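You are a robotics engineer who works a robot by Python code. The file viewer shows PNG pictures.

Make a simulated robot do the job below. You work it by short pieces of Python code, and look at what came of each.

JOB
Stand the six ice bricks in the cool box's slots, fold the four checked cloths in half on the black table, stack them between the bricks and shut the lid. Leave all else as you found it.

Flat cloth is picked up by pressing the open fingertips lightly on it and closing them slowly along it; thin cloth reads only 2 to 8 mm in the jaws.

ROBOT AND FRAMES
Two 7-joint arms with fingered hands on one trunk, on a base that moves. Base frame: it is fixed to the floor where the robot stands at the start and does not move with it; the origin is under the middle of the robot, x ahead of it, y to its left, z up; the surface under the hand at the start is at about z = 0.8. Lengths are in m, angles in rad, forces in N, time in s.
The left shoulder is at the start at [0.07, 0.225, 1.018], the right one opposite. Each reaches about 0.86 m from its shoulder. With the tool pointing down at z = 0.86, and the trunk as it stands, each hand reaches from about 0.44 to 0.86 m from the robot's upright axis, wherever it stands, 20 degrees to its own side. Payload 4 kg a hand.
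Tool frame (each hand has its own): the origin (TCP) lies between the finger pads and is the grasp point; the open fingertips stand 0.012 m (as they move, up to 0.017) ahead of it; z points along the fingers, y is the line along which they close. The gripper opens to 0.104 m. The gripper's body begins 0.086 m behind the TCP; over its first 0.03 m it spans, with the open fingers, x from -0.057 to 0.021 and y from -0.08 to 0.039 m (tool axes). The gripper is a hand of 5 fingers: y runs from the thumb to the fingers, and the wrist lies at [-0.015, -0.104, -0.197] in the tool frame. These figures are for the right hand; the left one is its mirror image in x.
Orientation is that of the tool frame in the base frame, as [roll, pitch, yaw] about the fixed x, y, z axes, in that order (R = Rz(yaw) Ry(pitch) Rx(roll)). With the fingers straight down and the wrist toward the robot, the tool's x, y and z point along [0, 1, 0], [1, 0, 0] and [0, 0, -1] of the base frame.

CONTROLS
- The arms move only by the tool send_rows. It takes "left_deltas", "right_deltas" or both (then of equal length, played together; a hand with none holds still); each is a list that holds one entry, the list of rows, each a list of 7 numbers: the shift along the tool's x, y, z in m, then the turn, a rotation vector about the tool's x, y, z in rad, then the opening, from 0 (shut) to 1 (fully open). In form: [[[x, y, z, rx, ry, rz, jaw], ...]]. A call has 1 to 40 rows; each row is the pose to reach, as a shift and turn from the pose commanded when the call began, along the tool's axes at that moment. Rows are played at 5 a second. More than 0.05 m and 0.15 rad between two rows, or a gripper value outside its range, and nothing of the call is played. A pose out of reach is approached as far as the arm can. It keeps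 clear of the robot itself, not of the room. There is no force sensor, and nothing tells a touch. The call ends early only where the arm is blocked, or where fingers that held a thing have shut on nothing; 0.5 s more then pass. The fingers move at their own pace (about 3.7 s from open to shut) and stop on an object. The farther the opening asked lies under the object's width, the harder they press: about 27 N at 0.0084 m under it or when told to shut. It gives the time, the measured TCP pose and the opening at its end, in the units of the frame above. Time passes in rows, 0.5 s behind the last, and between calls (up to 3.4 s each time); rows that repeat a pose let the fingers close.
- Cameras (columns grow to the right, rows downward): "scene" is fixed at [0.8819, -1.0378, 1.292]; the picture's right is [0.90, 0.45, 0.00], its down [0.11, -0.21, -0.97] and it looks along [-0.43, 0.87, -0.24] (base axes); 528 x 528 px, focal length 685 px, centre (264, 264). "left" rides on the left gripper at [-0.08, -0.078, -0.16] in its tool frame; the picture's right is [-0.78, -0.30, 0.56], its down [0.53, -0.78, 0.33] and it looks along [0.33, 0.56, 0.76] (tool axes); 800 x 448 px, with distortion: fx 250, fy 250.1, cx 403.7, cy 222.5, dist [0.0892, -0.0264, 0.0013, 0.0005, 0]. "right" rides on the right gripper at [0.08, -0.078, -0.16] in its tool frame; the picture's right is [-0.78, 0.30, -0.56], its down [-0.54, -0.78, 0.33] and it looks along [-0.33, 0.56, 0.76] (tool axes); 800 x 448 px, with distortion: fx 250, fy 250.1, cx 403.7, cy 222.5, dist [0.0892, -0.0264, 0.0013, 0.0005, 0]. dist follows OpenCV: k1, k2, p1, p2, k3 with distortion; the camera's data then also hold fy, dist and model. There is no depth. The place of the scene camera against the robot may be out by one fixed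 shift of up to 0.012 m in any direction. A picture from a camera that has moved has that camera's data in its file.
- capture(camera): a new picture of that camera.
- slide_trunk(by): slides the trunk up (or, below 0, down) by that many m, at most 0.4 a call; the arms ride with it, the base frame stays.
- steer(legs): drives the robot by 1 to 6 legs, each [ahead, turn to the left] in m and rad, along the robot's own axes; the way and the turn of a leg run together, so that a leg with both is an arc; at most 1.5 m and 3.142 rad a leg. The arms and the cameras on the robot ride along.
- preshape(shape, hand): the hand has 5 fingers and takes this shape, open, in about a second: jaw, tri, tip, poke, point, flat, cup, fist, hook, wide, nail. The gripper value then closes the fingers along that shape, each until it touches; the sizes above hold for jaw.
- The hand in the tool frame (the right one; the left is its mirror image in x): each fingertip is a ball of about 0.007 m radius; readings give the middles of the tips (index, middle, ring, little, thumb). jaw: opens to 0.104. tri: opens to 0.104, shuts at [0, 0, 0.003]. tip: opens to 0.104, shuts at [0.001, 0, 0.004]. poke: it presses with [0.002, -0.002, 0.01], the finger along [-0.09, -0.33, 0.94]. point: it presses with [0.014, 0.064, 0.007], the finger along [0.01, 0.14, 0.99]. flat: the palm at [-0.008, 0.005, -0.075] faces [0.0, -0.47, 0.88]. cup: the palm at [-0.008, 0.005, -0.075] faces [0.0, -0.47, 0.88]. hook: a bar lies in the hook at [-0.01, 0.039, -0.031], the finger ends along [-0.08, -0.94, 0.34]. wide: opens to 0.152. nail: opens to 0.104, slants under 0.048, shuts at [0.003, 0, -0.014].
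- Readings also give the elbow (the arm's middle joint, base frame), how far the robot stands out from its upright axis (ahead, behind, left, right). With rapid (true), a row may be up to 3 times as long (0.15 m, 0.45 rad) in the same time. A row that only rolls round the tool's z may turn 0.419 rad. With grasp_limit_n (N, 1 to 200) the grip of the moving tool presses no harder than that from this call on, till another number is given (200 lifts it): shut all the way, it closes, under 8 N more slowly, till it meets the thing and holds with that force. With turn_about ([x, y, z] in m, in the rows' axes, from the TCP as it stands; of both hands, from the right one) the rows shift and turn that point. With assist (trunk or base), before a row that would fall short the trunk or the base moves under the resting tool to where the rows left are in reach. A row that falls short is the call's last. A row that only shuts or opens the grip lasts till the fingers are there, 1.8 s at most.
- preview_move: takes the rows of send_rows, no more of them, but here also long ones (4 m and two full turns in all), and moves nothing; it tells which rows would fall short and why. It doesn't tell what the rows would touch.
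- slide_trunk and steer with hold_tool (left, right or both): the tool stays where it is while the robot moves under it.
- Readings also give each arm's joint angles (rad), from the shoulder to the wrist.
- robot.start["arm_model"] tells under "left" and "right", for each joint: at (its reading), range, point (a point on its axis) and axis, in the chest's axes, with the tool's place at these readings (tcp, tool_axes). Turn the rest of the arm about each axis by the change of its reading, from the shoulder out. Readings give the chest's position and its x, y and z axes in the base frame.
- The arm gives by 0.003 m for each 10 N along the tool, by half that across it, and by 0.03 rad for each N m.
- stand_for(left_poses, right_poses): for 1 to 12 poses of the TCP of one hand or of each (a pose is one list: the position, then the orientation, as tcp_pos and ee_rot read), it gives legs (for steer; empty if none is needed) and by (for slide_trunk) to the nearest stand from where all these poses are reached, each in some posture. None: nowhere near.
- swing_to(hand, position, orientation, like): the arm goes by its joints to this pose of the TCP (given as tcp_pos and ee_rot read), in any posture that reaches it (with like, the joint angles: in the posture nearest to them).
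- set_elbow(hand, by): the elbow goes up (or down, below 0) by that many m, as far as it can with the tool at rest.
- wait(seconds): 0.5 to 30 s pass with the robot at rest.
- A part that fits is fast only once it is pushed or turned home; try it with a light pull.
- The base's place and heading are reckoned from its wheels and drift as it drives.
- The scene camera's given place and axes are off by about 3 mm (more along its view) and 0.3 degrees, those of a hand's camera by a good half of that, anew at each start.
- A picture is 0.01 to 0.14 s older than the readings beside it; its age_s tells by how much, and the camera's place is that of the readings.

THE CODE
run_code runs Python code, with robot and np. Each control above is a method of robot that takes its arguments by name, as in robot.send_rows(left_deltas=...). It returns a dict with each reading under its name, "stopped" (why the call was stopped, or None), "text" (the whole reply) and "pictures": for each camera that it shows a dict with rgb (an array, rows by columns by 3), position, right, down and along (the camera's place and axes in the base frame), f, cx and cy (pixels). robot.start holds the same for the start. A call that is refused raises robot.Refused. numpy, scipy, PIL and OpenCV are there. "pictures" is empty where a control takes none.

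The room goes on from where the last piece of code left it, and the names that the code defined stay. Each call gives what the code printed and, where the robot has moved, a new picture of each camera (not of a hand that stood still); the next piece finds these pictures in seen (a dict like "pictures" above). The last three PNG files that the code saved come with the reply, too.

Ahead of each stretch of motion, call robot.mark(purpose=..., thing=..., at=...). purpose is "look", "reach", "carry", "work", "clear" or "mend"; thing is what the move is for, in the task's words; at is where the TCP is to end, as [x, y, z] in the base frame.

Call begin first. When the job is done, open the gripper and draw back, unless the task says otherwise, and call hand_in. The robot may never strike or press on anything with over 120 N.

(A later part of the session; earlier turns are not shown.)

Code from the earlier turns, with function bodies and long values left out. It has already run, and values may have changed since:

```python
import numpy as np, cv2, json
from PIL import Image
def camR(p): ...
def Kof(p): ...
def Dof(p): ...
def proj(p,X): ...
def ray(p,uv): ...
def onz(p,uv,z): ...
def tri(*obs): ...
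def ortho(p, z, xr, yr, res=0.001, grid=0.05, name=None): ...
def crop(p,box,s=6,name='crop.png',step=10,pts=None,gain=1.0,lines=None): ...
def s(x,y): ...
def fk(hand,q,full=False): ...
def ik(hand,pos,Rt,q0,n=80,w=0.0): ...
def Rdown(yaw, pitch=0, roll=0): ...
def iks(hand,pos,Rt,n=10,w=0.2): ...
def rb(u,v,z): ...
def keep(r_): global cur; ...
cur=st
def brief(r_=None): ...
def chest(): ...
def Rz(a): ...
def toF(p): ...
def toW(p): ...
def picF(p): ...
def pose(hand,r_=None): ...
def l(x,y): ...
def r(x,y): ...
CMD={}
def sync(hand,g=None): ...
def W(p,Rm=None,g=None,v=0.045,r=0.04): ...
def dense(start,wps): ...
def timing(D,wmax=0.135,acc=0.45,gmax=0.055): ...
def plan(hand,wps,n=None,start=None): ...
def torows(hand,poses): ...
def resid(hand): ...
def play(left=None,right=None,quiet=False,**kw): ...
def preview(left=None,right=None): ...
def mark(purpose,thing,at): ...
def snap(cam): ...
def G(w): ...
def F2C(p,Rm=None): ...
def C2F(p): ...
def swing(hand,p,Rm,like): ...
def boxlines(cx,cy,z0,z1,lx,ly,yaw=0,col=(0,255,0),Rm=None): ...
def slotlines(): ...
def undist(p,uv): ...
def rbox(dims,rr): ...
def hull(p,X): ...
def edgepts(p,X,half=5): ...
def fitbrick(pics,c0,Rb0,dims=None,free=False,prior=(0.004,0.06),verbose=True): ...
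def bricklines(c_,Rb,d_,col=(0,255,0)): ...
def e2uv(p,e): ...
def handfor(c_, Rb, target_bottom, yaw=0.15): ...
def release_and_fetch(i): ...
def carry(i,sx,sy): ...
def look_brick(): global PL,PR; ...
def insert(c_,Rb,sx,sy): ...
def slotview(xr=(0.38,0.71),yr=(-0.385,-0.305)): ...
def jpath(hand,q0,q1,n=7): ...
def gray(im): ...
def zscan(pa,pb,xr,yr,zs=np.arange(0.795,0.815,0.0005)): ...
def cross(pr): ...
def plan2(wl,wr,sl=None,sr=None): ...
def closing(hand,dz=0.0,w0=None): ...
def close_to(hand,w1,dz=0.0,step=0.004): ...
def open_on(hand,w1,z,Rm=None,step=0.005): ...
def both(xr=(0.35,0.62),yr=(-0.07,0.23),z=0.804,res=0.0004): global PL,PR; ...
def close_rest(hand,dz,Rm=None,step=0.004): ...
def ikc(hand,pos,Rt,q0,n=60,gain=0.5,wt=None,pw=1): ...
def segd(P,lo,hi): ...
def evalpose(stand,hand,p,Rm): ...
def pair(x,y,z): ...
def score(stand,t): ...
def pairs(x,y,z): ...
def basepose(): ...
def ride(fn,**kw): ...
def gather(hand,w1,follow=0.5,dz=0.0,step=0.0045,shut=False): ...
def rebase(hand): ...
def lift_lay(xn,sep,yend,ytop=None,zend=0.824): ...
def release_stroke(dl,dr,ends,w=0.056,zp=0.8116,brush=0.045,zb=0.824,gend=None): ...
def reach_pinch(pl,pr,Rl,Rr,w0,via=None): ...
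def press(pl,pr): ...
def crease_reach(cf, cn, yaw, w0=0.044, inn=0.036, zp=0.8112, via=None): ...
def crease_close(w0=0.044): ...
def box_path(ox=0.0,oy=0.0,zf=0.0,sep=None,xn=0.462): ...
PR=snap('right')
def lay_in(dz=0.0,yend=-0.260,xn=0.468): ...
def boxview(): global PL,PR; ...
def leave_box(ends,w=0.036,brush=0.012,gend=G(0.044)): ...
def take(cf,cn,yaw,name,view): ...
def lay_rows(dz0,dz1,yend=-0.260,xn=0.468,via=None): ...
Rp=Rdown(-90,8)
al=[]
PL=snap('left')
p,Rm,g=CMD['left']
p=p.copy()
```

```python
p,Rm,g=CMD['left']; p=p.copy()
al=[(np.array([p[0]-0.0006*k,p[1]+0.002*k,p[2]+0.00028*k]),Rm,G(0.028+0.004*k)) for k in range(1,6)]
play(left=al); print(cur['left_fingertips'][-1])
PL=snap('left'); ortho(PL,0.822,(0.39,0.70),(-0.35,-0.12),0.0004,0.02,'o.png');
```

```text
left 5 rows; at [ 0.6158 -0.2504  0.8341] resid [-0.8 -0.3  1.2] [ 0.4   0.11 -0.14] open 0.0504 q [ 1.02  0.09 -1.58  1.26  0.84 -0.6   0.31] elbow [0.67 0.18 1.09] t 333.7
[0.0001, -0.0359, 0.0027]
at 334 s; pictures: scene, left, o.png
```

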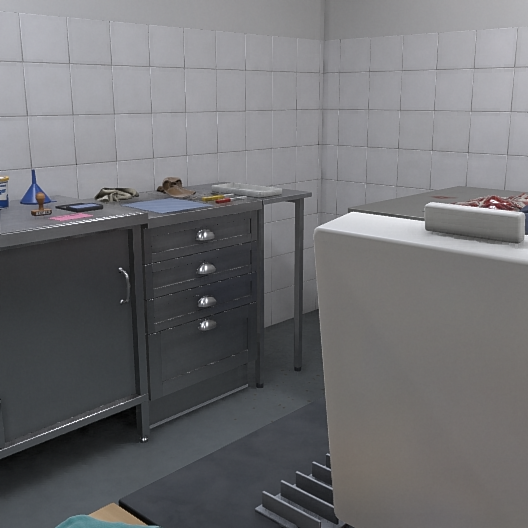

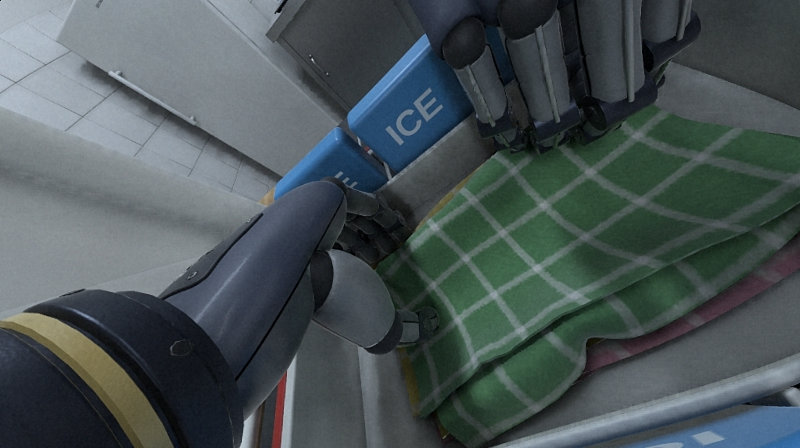

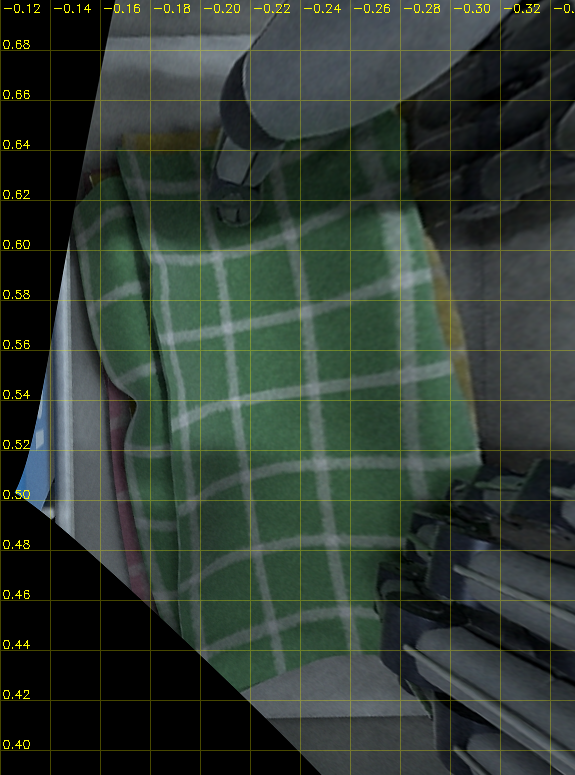

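```python
cf,cn,yw=(0.56,-0.015),(0.412,-0.048),12
pl,pr,_=crease_reach(cf,cn,yw)
Rl,Rr=Rdown(-90+yw,0.6),Rdown(90+yw,0.6)
p=CMD['left'][0]; q=CMD['right'][0]
wl=[W(p+[0,0,0.008],v=0.006,r=0.004),W([p[0],p[1]+0.004,0.89],v=0.03,r=0.015),W([p[0]-0.005,-0.22,0.965],Rdown(-90),r=0.03),W([0.58,-0.05,0.975],None,G(0.044),r=0.05),W([pl[0],pl[1],0.905],Rl)]
wr=[W(q+[0,0.003,0.0],None,G(0.028),r=0),W(q+[0,0.003,0.012],v=0.012,r=0.005),W([q[0],q[1]+0.01,0.89],v=0.03,r=0.015),W([q[0]-0.005,-0.22,0.965],r=0.03),W([0.43,-0.05,0.975],None,G(0.044),r=0.05),W([pr[0],pr[1],0.905],Rr)]
al,ar=plan2(wl,wr); print(len(al),pl,pr)
for a,b in zip(al,ar): print(np.round(a[0],3),round(a[2]*0.104,3),np.round(b[0],3),round(b[2]*0.104,3),round(np.linalg.norm(a[0]-b[0]),3))
r_=preview(al,ar)
```

```text
17 [ 0.5585 -0.0082  0.8112] [ 0.4105 -0.0412  0.8112]
[ 0.617 -0.25   0.837] 0.048 [ 0.468 -0.275  0.851] 0.004 0.151
[ 0.617 -0.25   0.842] 0.048 [ 0.468 -0.274  0.851] 0.009 0.151
[ 0.617 -0.249  0.853] 0.048 [ 0.468 -0.273  0.851] 0.014 0.151
[ 0.617 -0.248  0.873] 0.048 [ 0.468 -0.273  0.851] 0.02 0.152
[ 0.616 -0.244  0.894] 0.048 [ 0.468 -0.272  0.851] 0.025 0.157
[ 0.615 -0.235  0.921] 0.048 [ 0.468 -0.272  0.855] 0.028 0.165
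[ 0.612 -0.223  0.95 ] 0.048 [ 0.468 -0.271  0.867] 0.028 0.173
[ 0.607 -0.196  0.966] 0.047 [ 0.468 -0.264  0.891] 0.028 0.172
[ 0.601 -0.165  0.968] 0.047 [ 0.466 -0.245  0.923] 0.028 0.164
[ 0.595 -0.133  0.97 ] 0.046 [ 0.462 -0.219  0.957] 0.028 0.159
[ 0.59  -0.102  0.972] 0.045 [ 0.455 -0.179  0.967] 0.032 0.155
[ 0.583 -0.071  0.97 ] 0.044 [ 0.447 -0.137  0.97 ] 0.036 0.151
[ 0.575 -0.043  0.957] 0.044 [ 0.439 -0.095  0.972] 0.04 0.147
[ 0.568 -0.027  0.936] 0.044 [ 0.428 -0.057  0.963] 0.044 0.145
[ 0.563 -0.017  0.92 ] 0.044 [ 0.419 -0.045  0.935] 0.044 0.148
[ 0.56  -0.011  0.91 ] 0.044 [ 0.413 -0.042  0.914] 0.044 0.15
[ 0.559 -0.008  0.905] 0.044 [ 0.411 -0.041  0.905] 0.044 0.152
every row is in reach
left fingertips at the last pose, as now bent (base frame): [[1.071, -0.364, 0.902], [1.07, -0.381, 0.902], [1.07, -0.398, 0.906], [1.066, -0.413, 0.918], [1.138, -0.373, 0.902]]
right fingertips at the last pose, as now bent (base frame): [[1.117, -0.214, 0.902], [1.114, -0.231, 0.903], [1.11, -0.248, 0.905], [1.111, -0.262, 0.918], [1.105, -0.22, 0.905]]
at 334 s; pictures: scene
```

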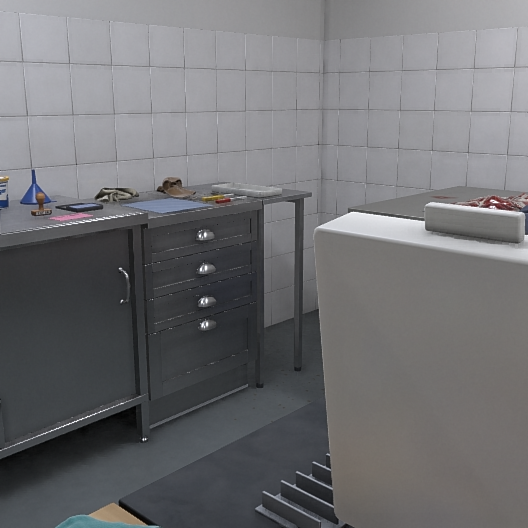

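```python
mark('clear','green checked cloth',ar[9][0]); play(left=al[:10],right=ar[:10],quiet=True)
boxview(); Image.open('o.png').save('o1.png'); PLb,PRb=PL,PR
mark('reach','white checked cloth',pr); play(left=al[10:],right=ar[10:])
both((0.35,0.64),(-0.15,0.13),0.804)
```

```text
left 7 rows; at [ 0.5582 -0.0073  0.9057] resid [-0.4  0.8  0.7] [ 0.06  0.25 -0.1 ] open 0.044 q [ 0.96  0.69 -1.6   2.3   0.46 -1.13  0.89] elbow [0.7  0.37 1.11] t 338.7
right 7 rows; at [ 0.4101 -0.0407  0.9056] resid [-0.4  0.4  0.6] [-0.32  0.17 -0.08] open 0.0432 q [ 0.7   0.81 -1.25  2.27  1.46 -1.31 -1.01] elbow [ 0.22 -0.36  1.08] t 338.7
at 339 s; pictures: scene, right, left, o1.png, o.png
```

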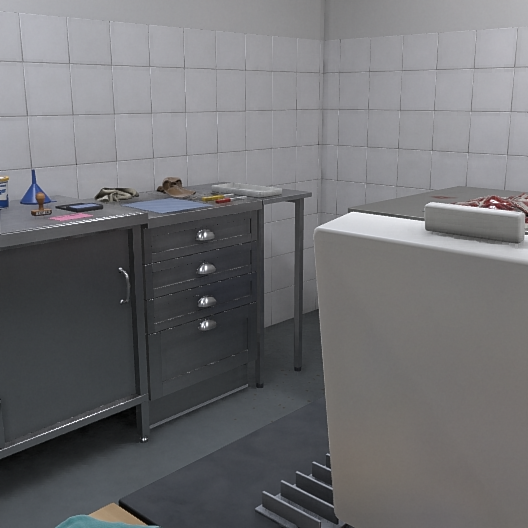

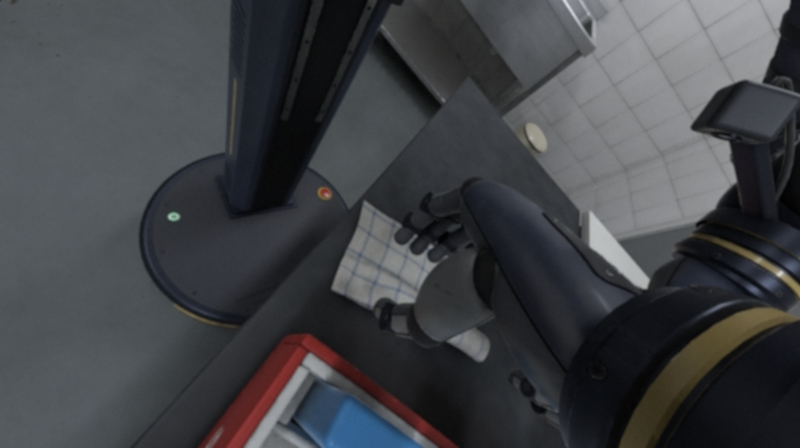

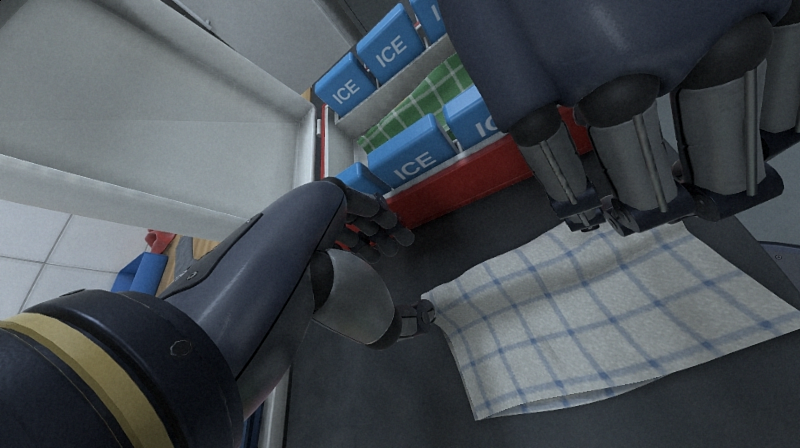

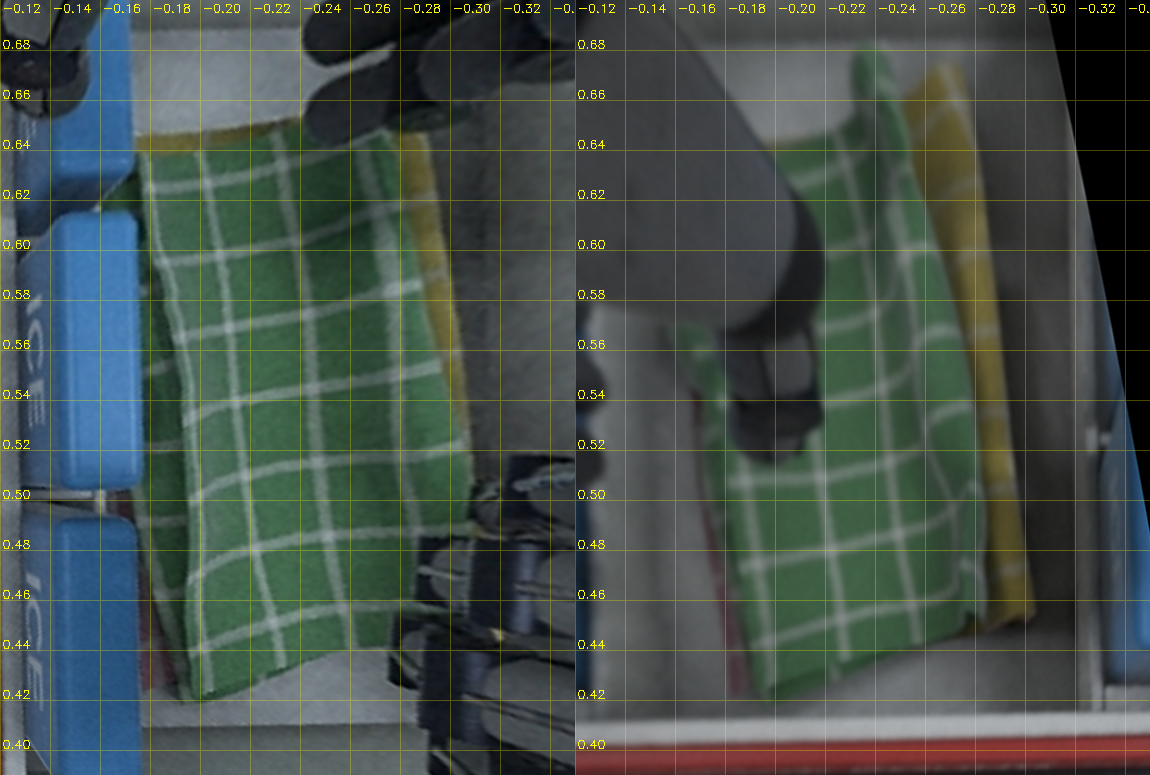

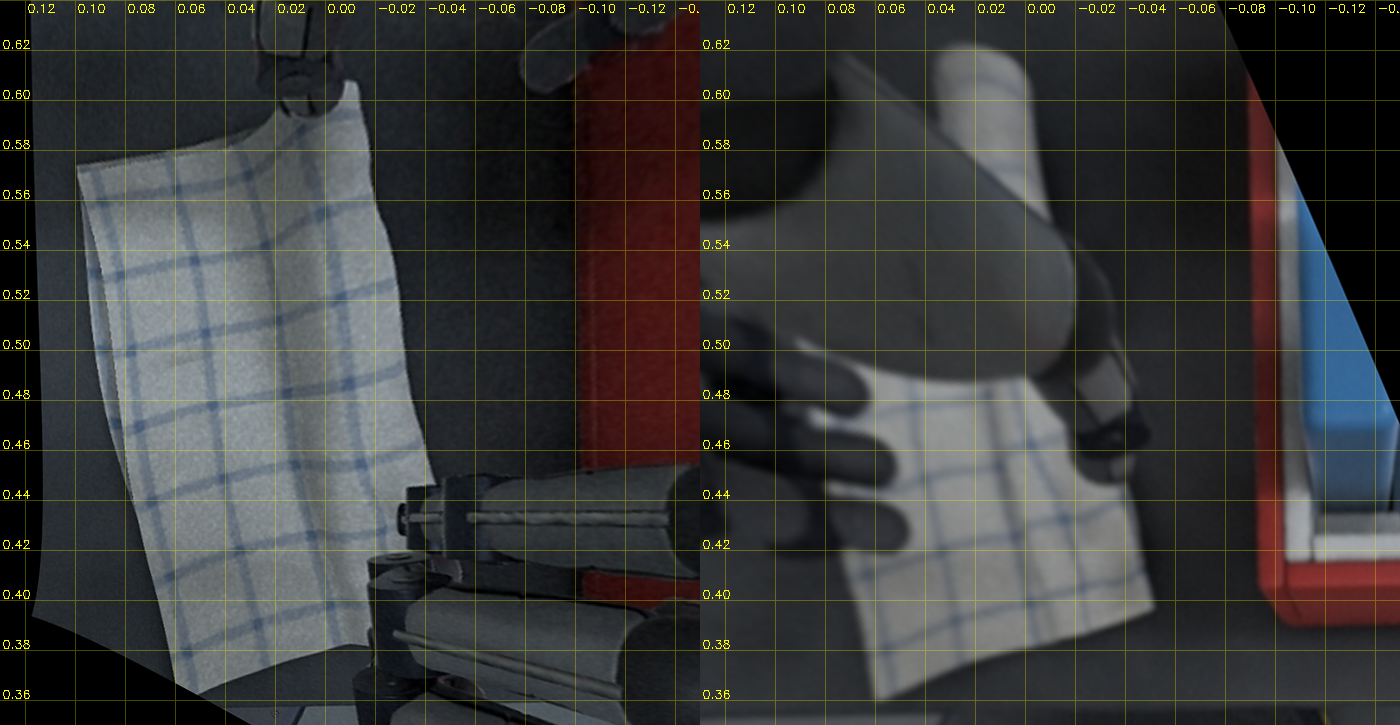

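```python
print(PR['position'],PL['position'])
Image.fromarray(np.hstack([ortho(P_,0.912,(0.36,0.62),(-0.20,-0.04),0.0004,0.02) for P_ in(PL,PR,PRb)])).save('o.png')
crop(PR,(320,200,600,448),4,'c.png',gain=1.5);
```

```text
[ 0.3485 -0.134   1.0656] [0.4637 0.0535 1.0655]
at 339 s; pictures: o.png, c.png
```

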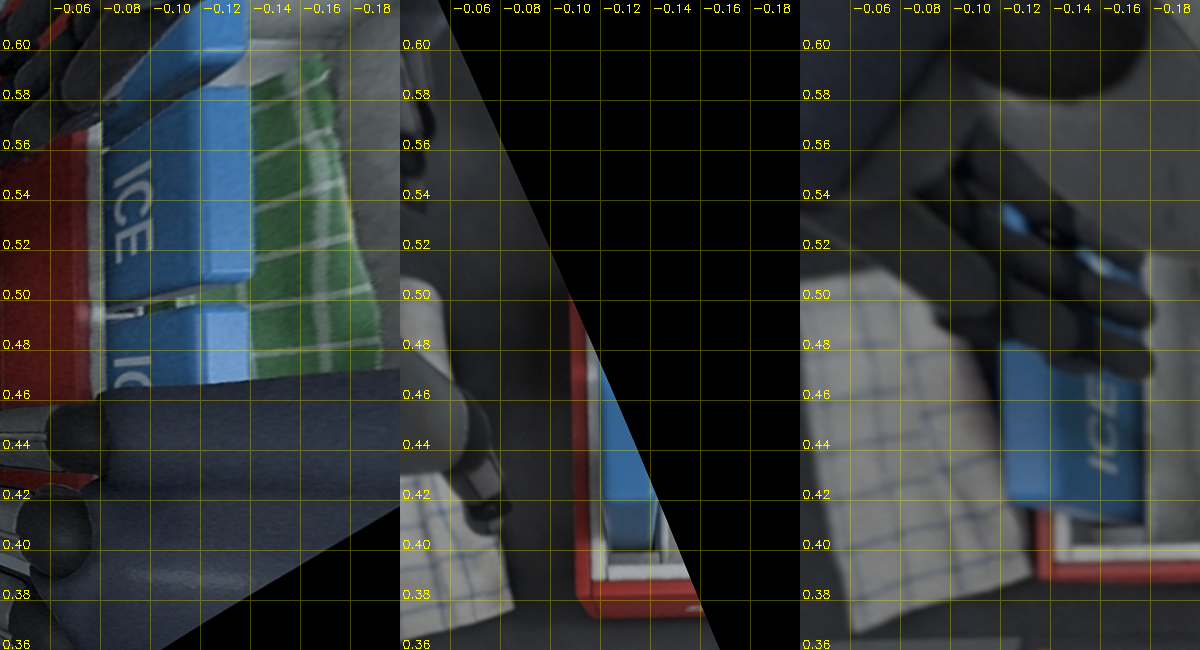

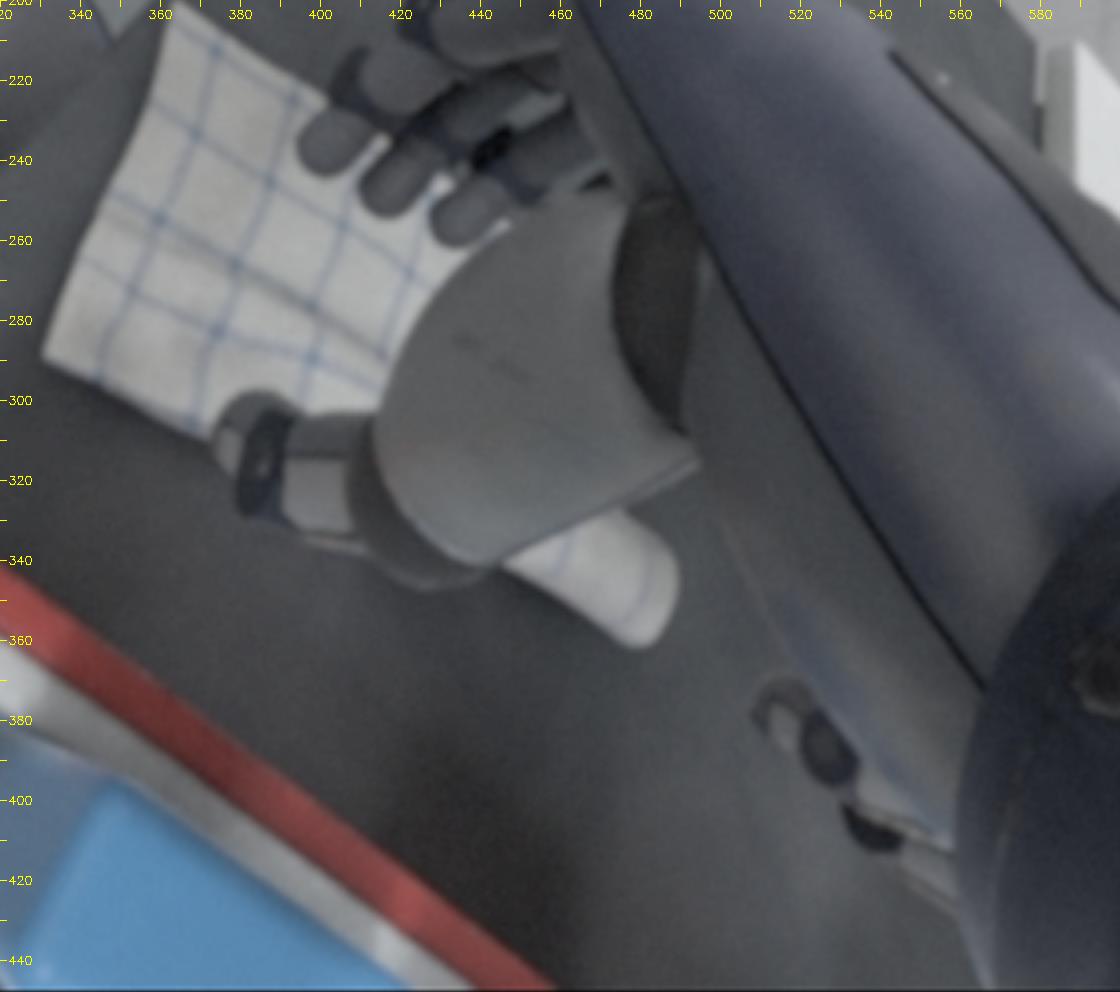

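```python
take((0.572,-0.009),(0.421,-0.046),12,'white checked cloth',((0.35,0.64),(-0.10,0.14),0.804))
print(cur['left_gripper_width'],cur['right_gripper_width'],resid('left'),resid('right'),CMD['left'][0],CMD['right'][0])
```

```text
left 2 rows; at [ 0.5703 -0.0023  0.8127] resid [-0.2 -0.2  1.5] [ 0.07  0.19 -0.22] open 0.044 q [ 0.82  0.69 -1.66  2.08  0.28 -0.9   0.86] elbow [0.68 0.38 1.08] t 341.7
right 2 rows; at [ 0.4187 -0.0391  0.8132] resid [-0.9  0.   2. ] [-0.22 -0.05 -0.08] open 0.0432 q [ 0.58  0.74 -1.33  2.04  1.35 -1.19 -1.2 ] elbow [ 0.22 -0.33  1.05] t 341.7
left 9 rows; at [0.5664 0.0174 0.8115] resid [ 0.   0.  -0.1] [-0.04  0.17 -0.1 ] open 0.0084 q [ 0.8   0.74 -1.69  2.13  0.24 -0.89  0.89] elbow [0.68 0.4  1.08] t 344.3
right 9 rows; at [ 0.4158 -0.0236  0.8136] resid [-0.5 -0.1  1.8] [-0.13  0.09 -0.08] open 0.0112 q [ 0.57  0.72 -1.34  2.06  1.31 -1.19 -1.15] elbow [ 0.22 -0.33  1.05] t 344.3
[[-0.0061, 0.0108, 0.0032], [0.0114, 0.0078, 0.002], [0.0282, 0.0068, 0.0015], [0.0426, 0.0081, -0.012], [-0.0018, -0.0026, 0.0001]]
[[0.0058, 0.01, 0.0036], [-0.0109, 0.0114, 0.0022], [-0.0283, 0.0099, 0.0004], [-0.0428, 0.0112, -0.0121], [0.0021, -0.0027, -0.0009]]
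0.0084 0.0112 (array([ 0. ,  0. , -0.1]), array([-0.04,  0.17, -0.1 ])) (array([-0.5, -0.1,  1.8]), array([-0.13,  0.09, -0.08])) [0.5664 0.0174 0.8116] [ 0.4162 -0.0235  0.8118]
at 344 s; pictures: scene, right, left, o.png, o1.png
```

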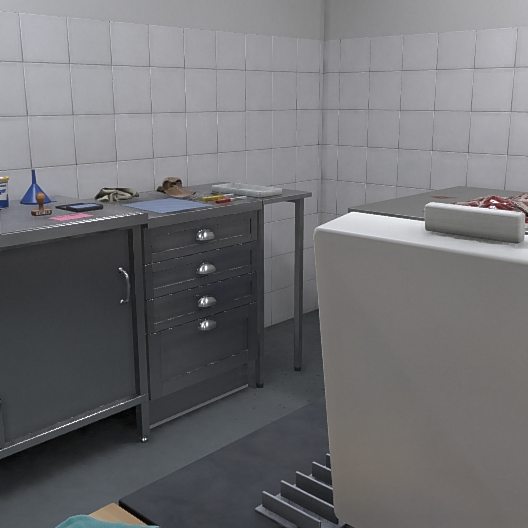

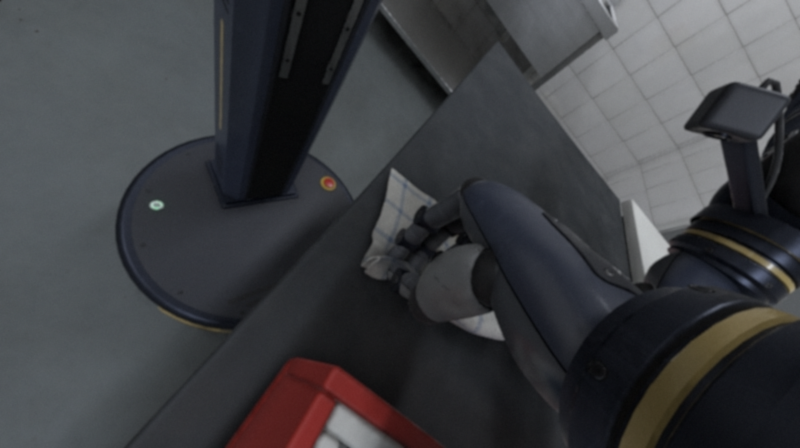

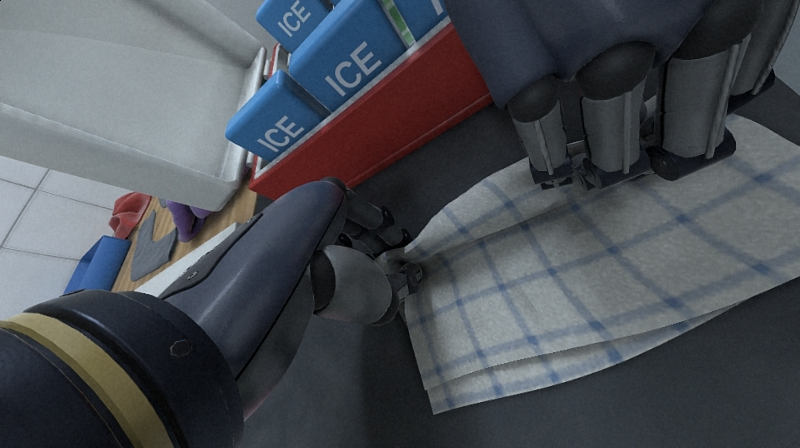

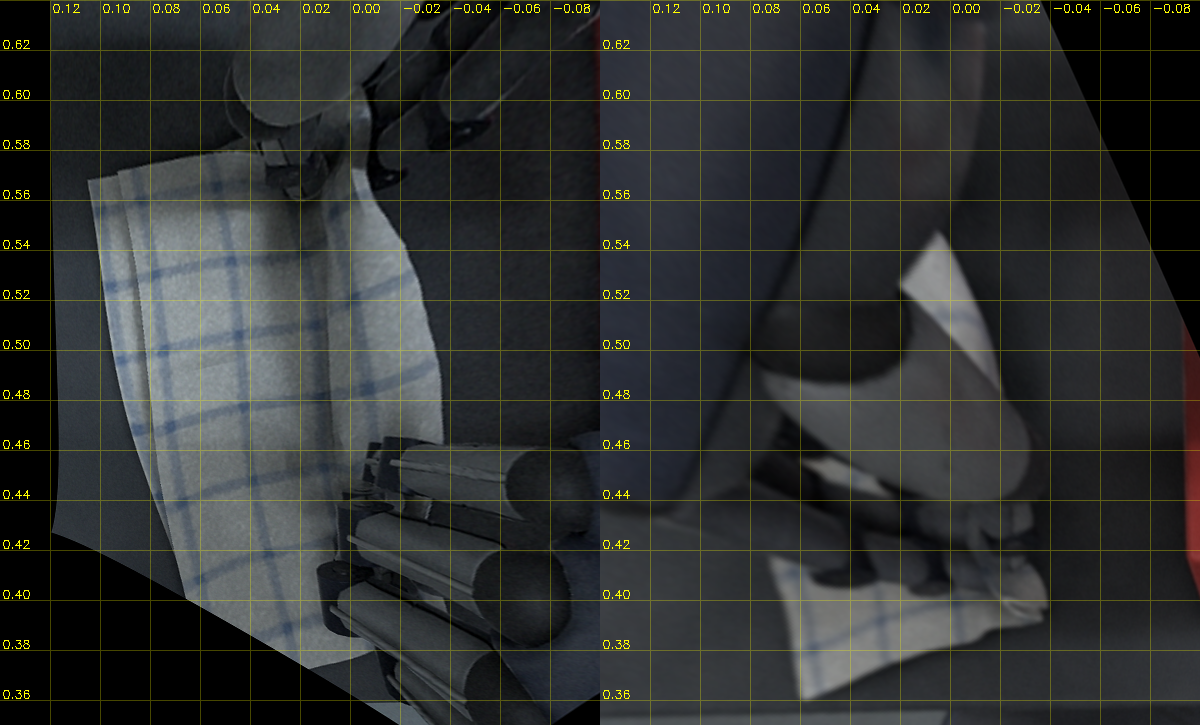

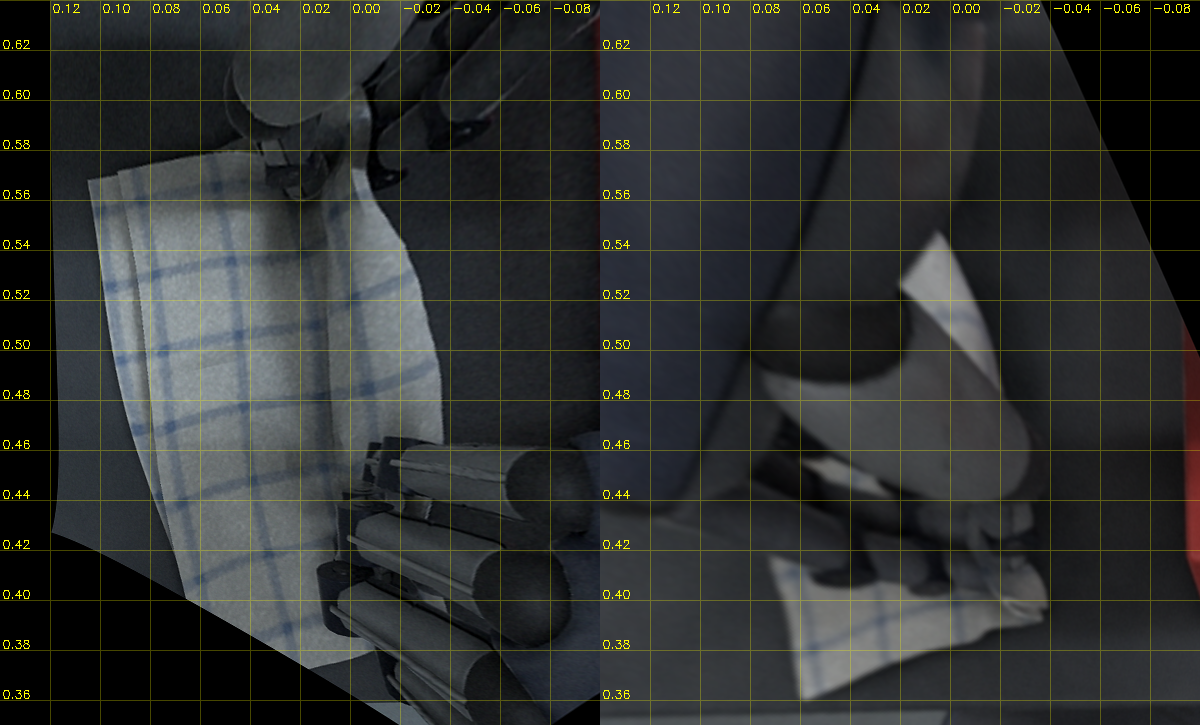

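```python
wl,wr=box_path(0.002,0.008)
for w_ in(wl,wr): w_[1]['p'][0]+=0.015; w_[1]['p'][1]-=0.008
sep=wl[-1]['p'][0]-wr[-1]['p'][0]; print(sep)
xn=0.464; dz0,dz1,yend=0.004,0.012,-0.262
for w_,x,oy in((wl,xn+sep-0.001,0.006),(wr,xn,-0.004)):
    w_[-1]=W([x,-0.197+oy,0.94+dz0],v=0.025,r=0.01); w_[-2]['p'][0]=x; w_[-3]['p'][0]=x
    w_+=[W([x,-0.190+oy,0.914+dz0],v=0.014,r=0.008),W([x,yend+0.028+oy,0.852+dz1],v=0.014,r=0.012),W([x,yend+oy,0.838+dz1],v=0.010)]
al,ar=plan2(wl,wr)
for i,(a,b) in enumerate(zip(al,ar)): print(i,np.round(a[0],3),np.round(b[0],3),round(np.linalg.norm(a[0]-b[0]),3))
r_=preview(al,ar)
```

```text
0.15564180193214877
0 [0.566 0.02  0.825] [ 0.416 -0.021  0.825] 0.156
1 [0.566 0.024 0.846] [ 0.416 -0.017  0.846] 0.156
2 [0.567 0.028 0.867] [ 0.417 -0.013  0.867] 0.156
3 [0.571 0.028 0.893] [ 0.42  -0.008  0.891] 0.155
4 [0.578 0.026 0.921] [ 0.425 -0.003  0.919] 0.155
5 [0.585 0.019 0.948] [ 0.432 -0.003  0.947] 0.155
6 [0.593 0.003 0.977] [ 0.44  -0.012  0.977] 0.154
7 [ 0.602 -0.017  1.003] [ 0.449 -0.027  1.005] 0.154
8 [ 0.611 -0.038  1.027] [ 0.458 -0.047  1.031] 0.153
9 [ 0.616 -0.065  1.043] [ 0.463 -0.073  1.045] 0.154
10 [ 0.619 -0.094  1.048] [ 0.464 -0.101  1.048] 0.155
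11 [ 0.619 -0.123  1.048] [ 0.464 -0.13   1.047] 0.155
12 [ 0.619 -0.152  1.047] [ 0.464 -0.159  1.046] 0.155
13 [ 0.619 -0.181  1.045] [ 0.464 -0.187  1.042] 0.155
14 [ 0.619 -0.195  1.026] [ 0.464 -0.198  1.022] 0.155
15 [ 0.619 -0.194  1.002] [ 0.464 -0.199  0.998] 0.155
16 [ 0.619 -0.193  0.978] [ 0.464 -0.2    0.974] 0.155
17 [ 0.619 -0.192  0.954] [ 0.464 -0.201  0.951] 0.155
18 [ 0.619 -0.189  0.938] [ 0.464 -0.199  0.937] 0.155
19 [ 0.619 -0.186  0.925] [ 0.464 -0.196  0.924] 0.155
20 [ 0.619 -0.189  0.912] [ 0.464 -0.2    0.911] 0.155
21 [ 0.619 -0.197  0.902] [ 0.464 -0.208  0.901] 0.155
22 [ 0.619 -0.206  0.891] [ 0.464 -0.216  0.89 ] 0.155
23 [ 0.619 -0.214  0.881] [ 0.464 -0.225  0.88 ] 0.155
24 [ 0.619 -0.223  0.87 ] [ 0.464 -0.234  0.87 ] 0.155
25 [ 0.619 -0.232  0.863] [ 0.464 -0.242  0.863] 0.155
26 [ 0.619 -0.24   0.858] [ 0.464 -0.25   0.858] 0.155
27 [ 0.619 -0.249  0.854] [ 0.464 -0.259  0.853] 0.155
28 [ 0.619 -0.256  0.85 ] [ 0.464 -0.266  0.85 ] 0.155
every row is in reach
left fingertips at the last pose, as now bent (base frame): [[0.838, -0.36, 0.845], [0.836, -0.377, 0.847], [0.834, -0.394, 0.848], [0.829, -0.408, 0.861], [0.85, -0.367, 0.849]]
right fingertips at the last pose, as now bent (base frame): [[0.887, -0.211, 0.848], [0.884, -0.228, 0.849], [0.877, -0.244, 0.85], [0.875, -0.259, 0.863], [0.874, -0.212, 0.851]]
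at 344 s; pictures: scene
```

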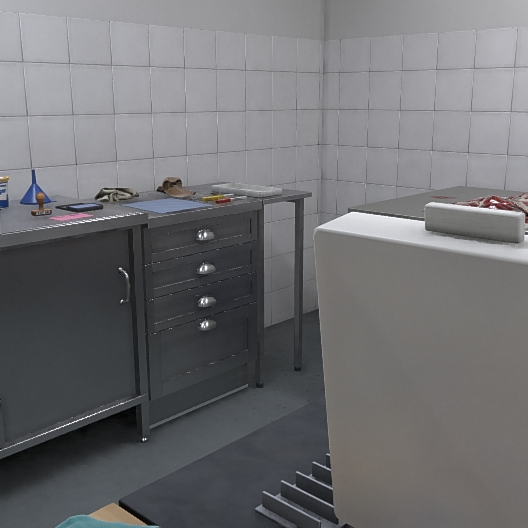

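```python
mark('carry','white checked cloth',ar[-1][0]); play(left=al[:17],right=ar[:17])
boxview()
```

```text
left 17 rows; at [ 0.6189 -0.1932  0.9763] resid [ 0.3 -0.2 -1.5] [0.21 0.11 0.09] open 0.0056 q [ 1.31  0.25 -1.53  1.65  1.07 -0.97  0.43] elbow [0.72 0.21 1.18] t 348.4
right 17 rows; at [ 0.4634 -0.2001  0.9749] resid [-0.6 -0.2  1.1] [0.09 0.17 0.12] open 0.0048 q [ 0.79  1.02 -0.91  2.02  1.82 -1.48 -1.23] elbow [ 0.18 -0.39  1.14] t 348.4
at 349 s; pictures: scene, right, left, o.png
```

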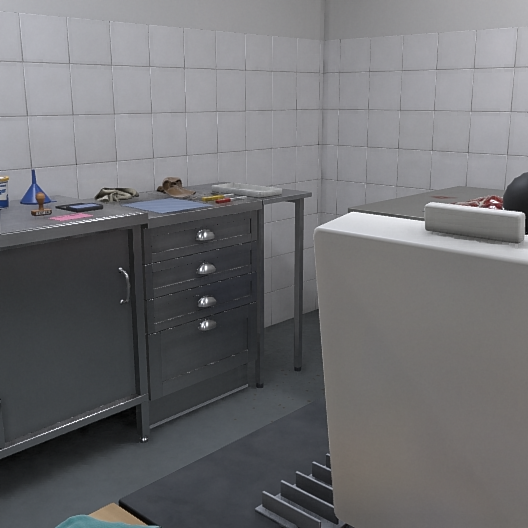

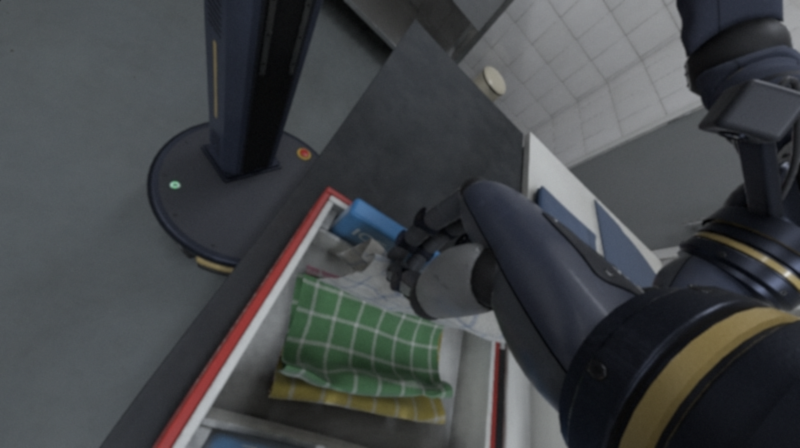

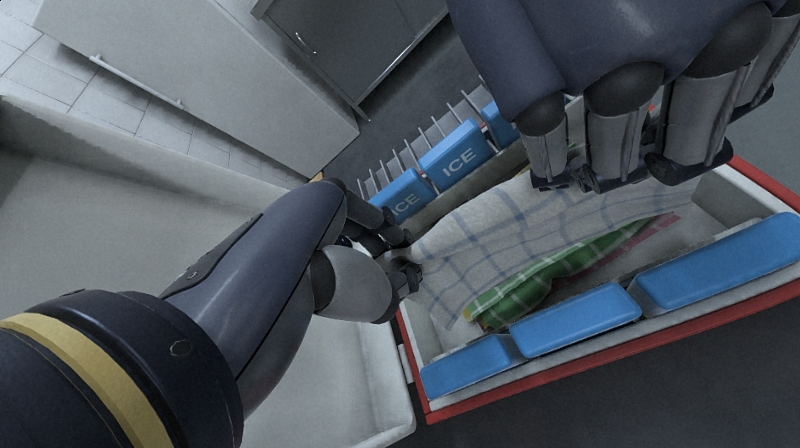

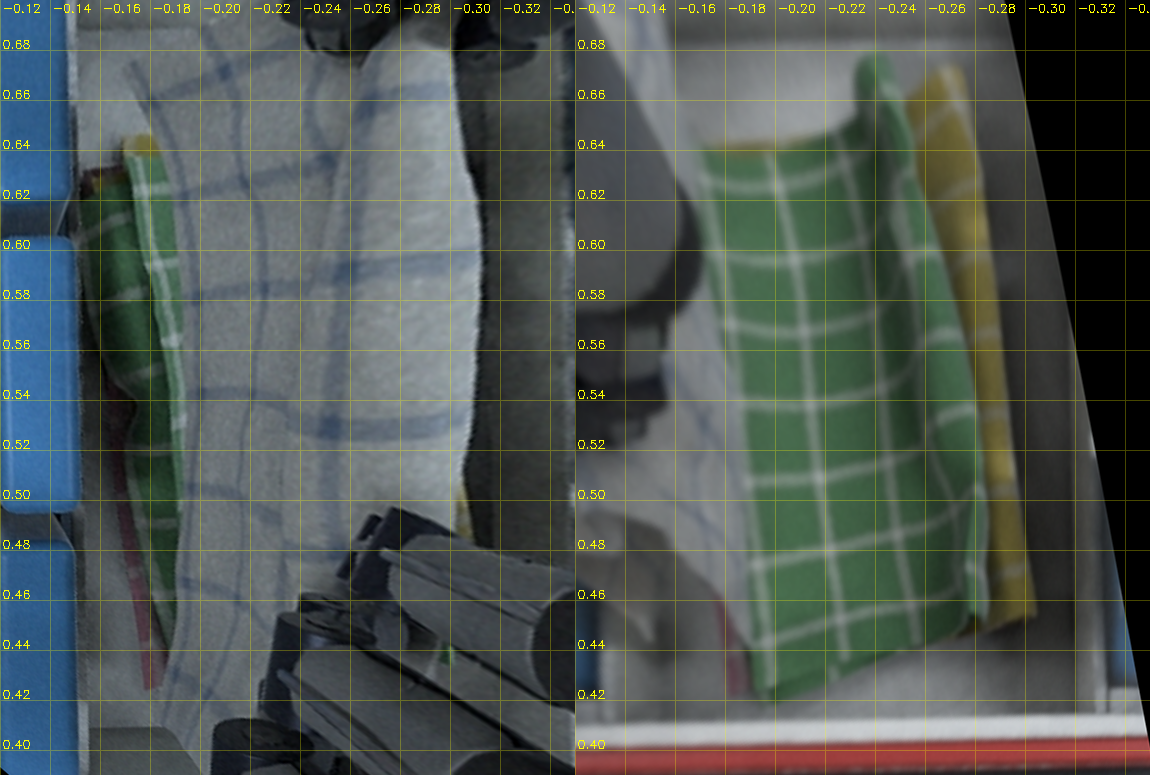

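```python
play(left=al[17:],right=ar[17:])
boxview()
```

```text
left 12 rows; at [ 0.6193 -0.256   0.8485] resid [ 0.7  0.  -1.5] [0.32 0.12 0.21] open 0.0056 q [ 1.13  0.01 -1.62  1.18  1.02 -0.73  0.26] elbow [0.67 0.15 1.12] t 351.8
right 12 rows; at [ 0.4627 -0.2669  0.851 ] resid [-1.3 -0.9  1. ] [0.21 0.17 0.12] open 0.0048 q [ 0.65  0.98 -0.99  1.67  1.74 -1.39 -1.63] elbow [ 0.17 -0.37  1.11] t 351.8
at 352 s; pictures: scene, right, left, o.png
```

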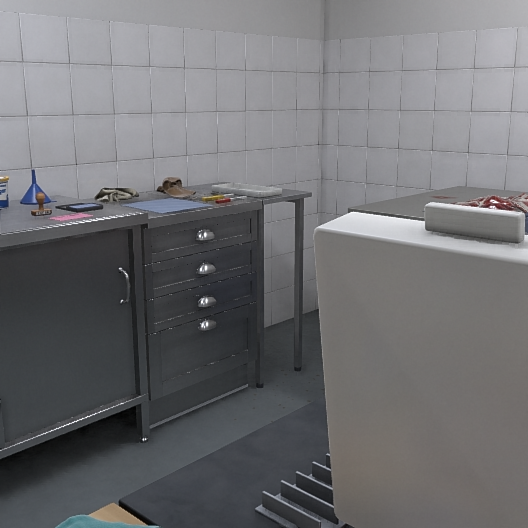

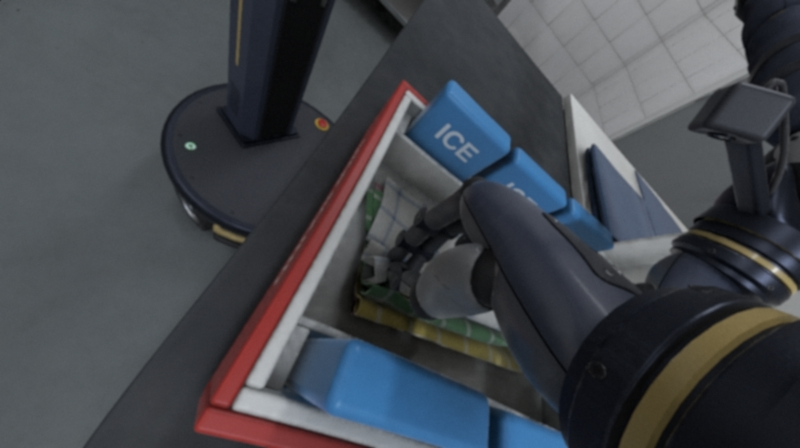

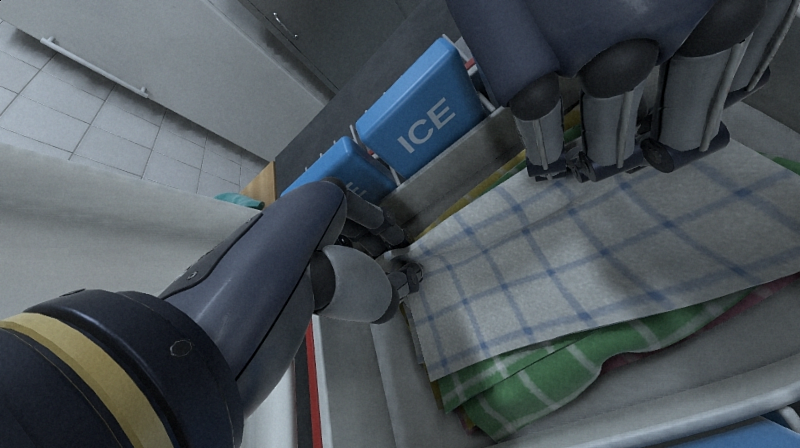

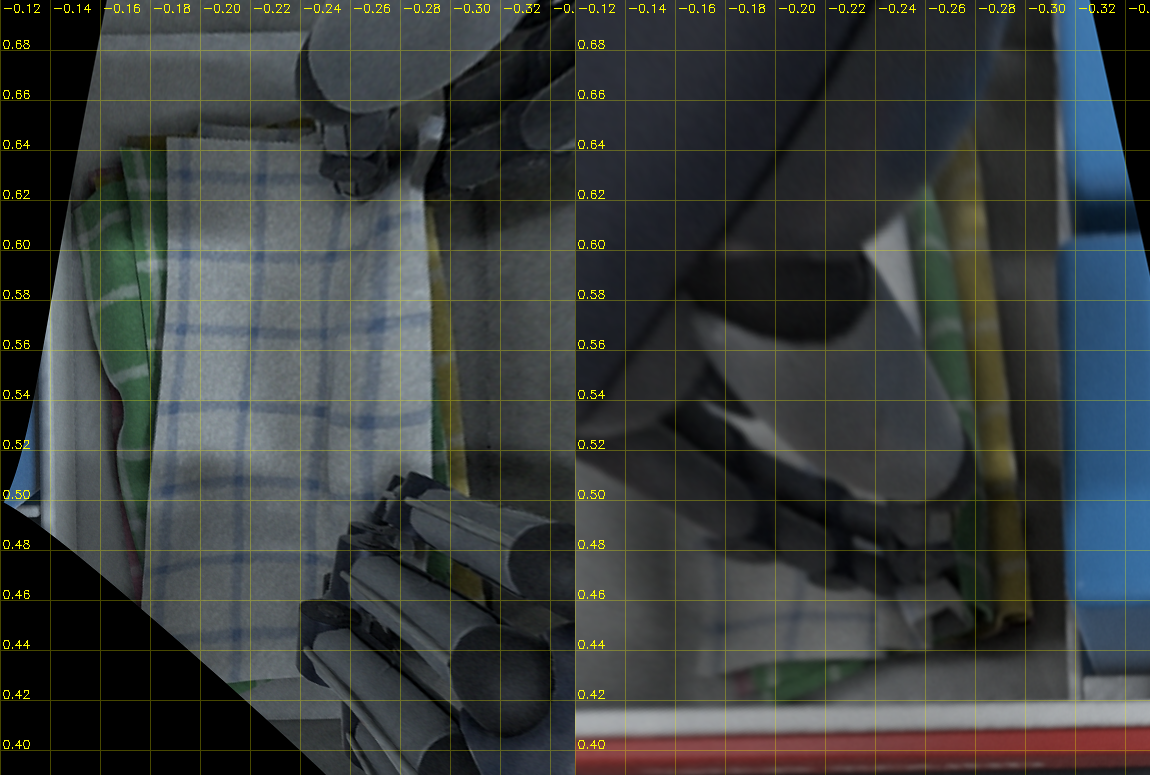

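```python
crop(PL,(380,250,520,420),7,'c.png',gain=1.8);
crop(PR,(340,160,450,320),7,'c2.png',gain=1.8);
crop(PL,(560,120,800,380),4.5,'c3.png',gain=1.6);
```

```text
at 352 s; pictures: c.png, c2.png, c3.png
```

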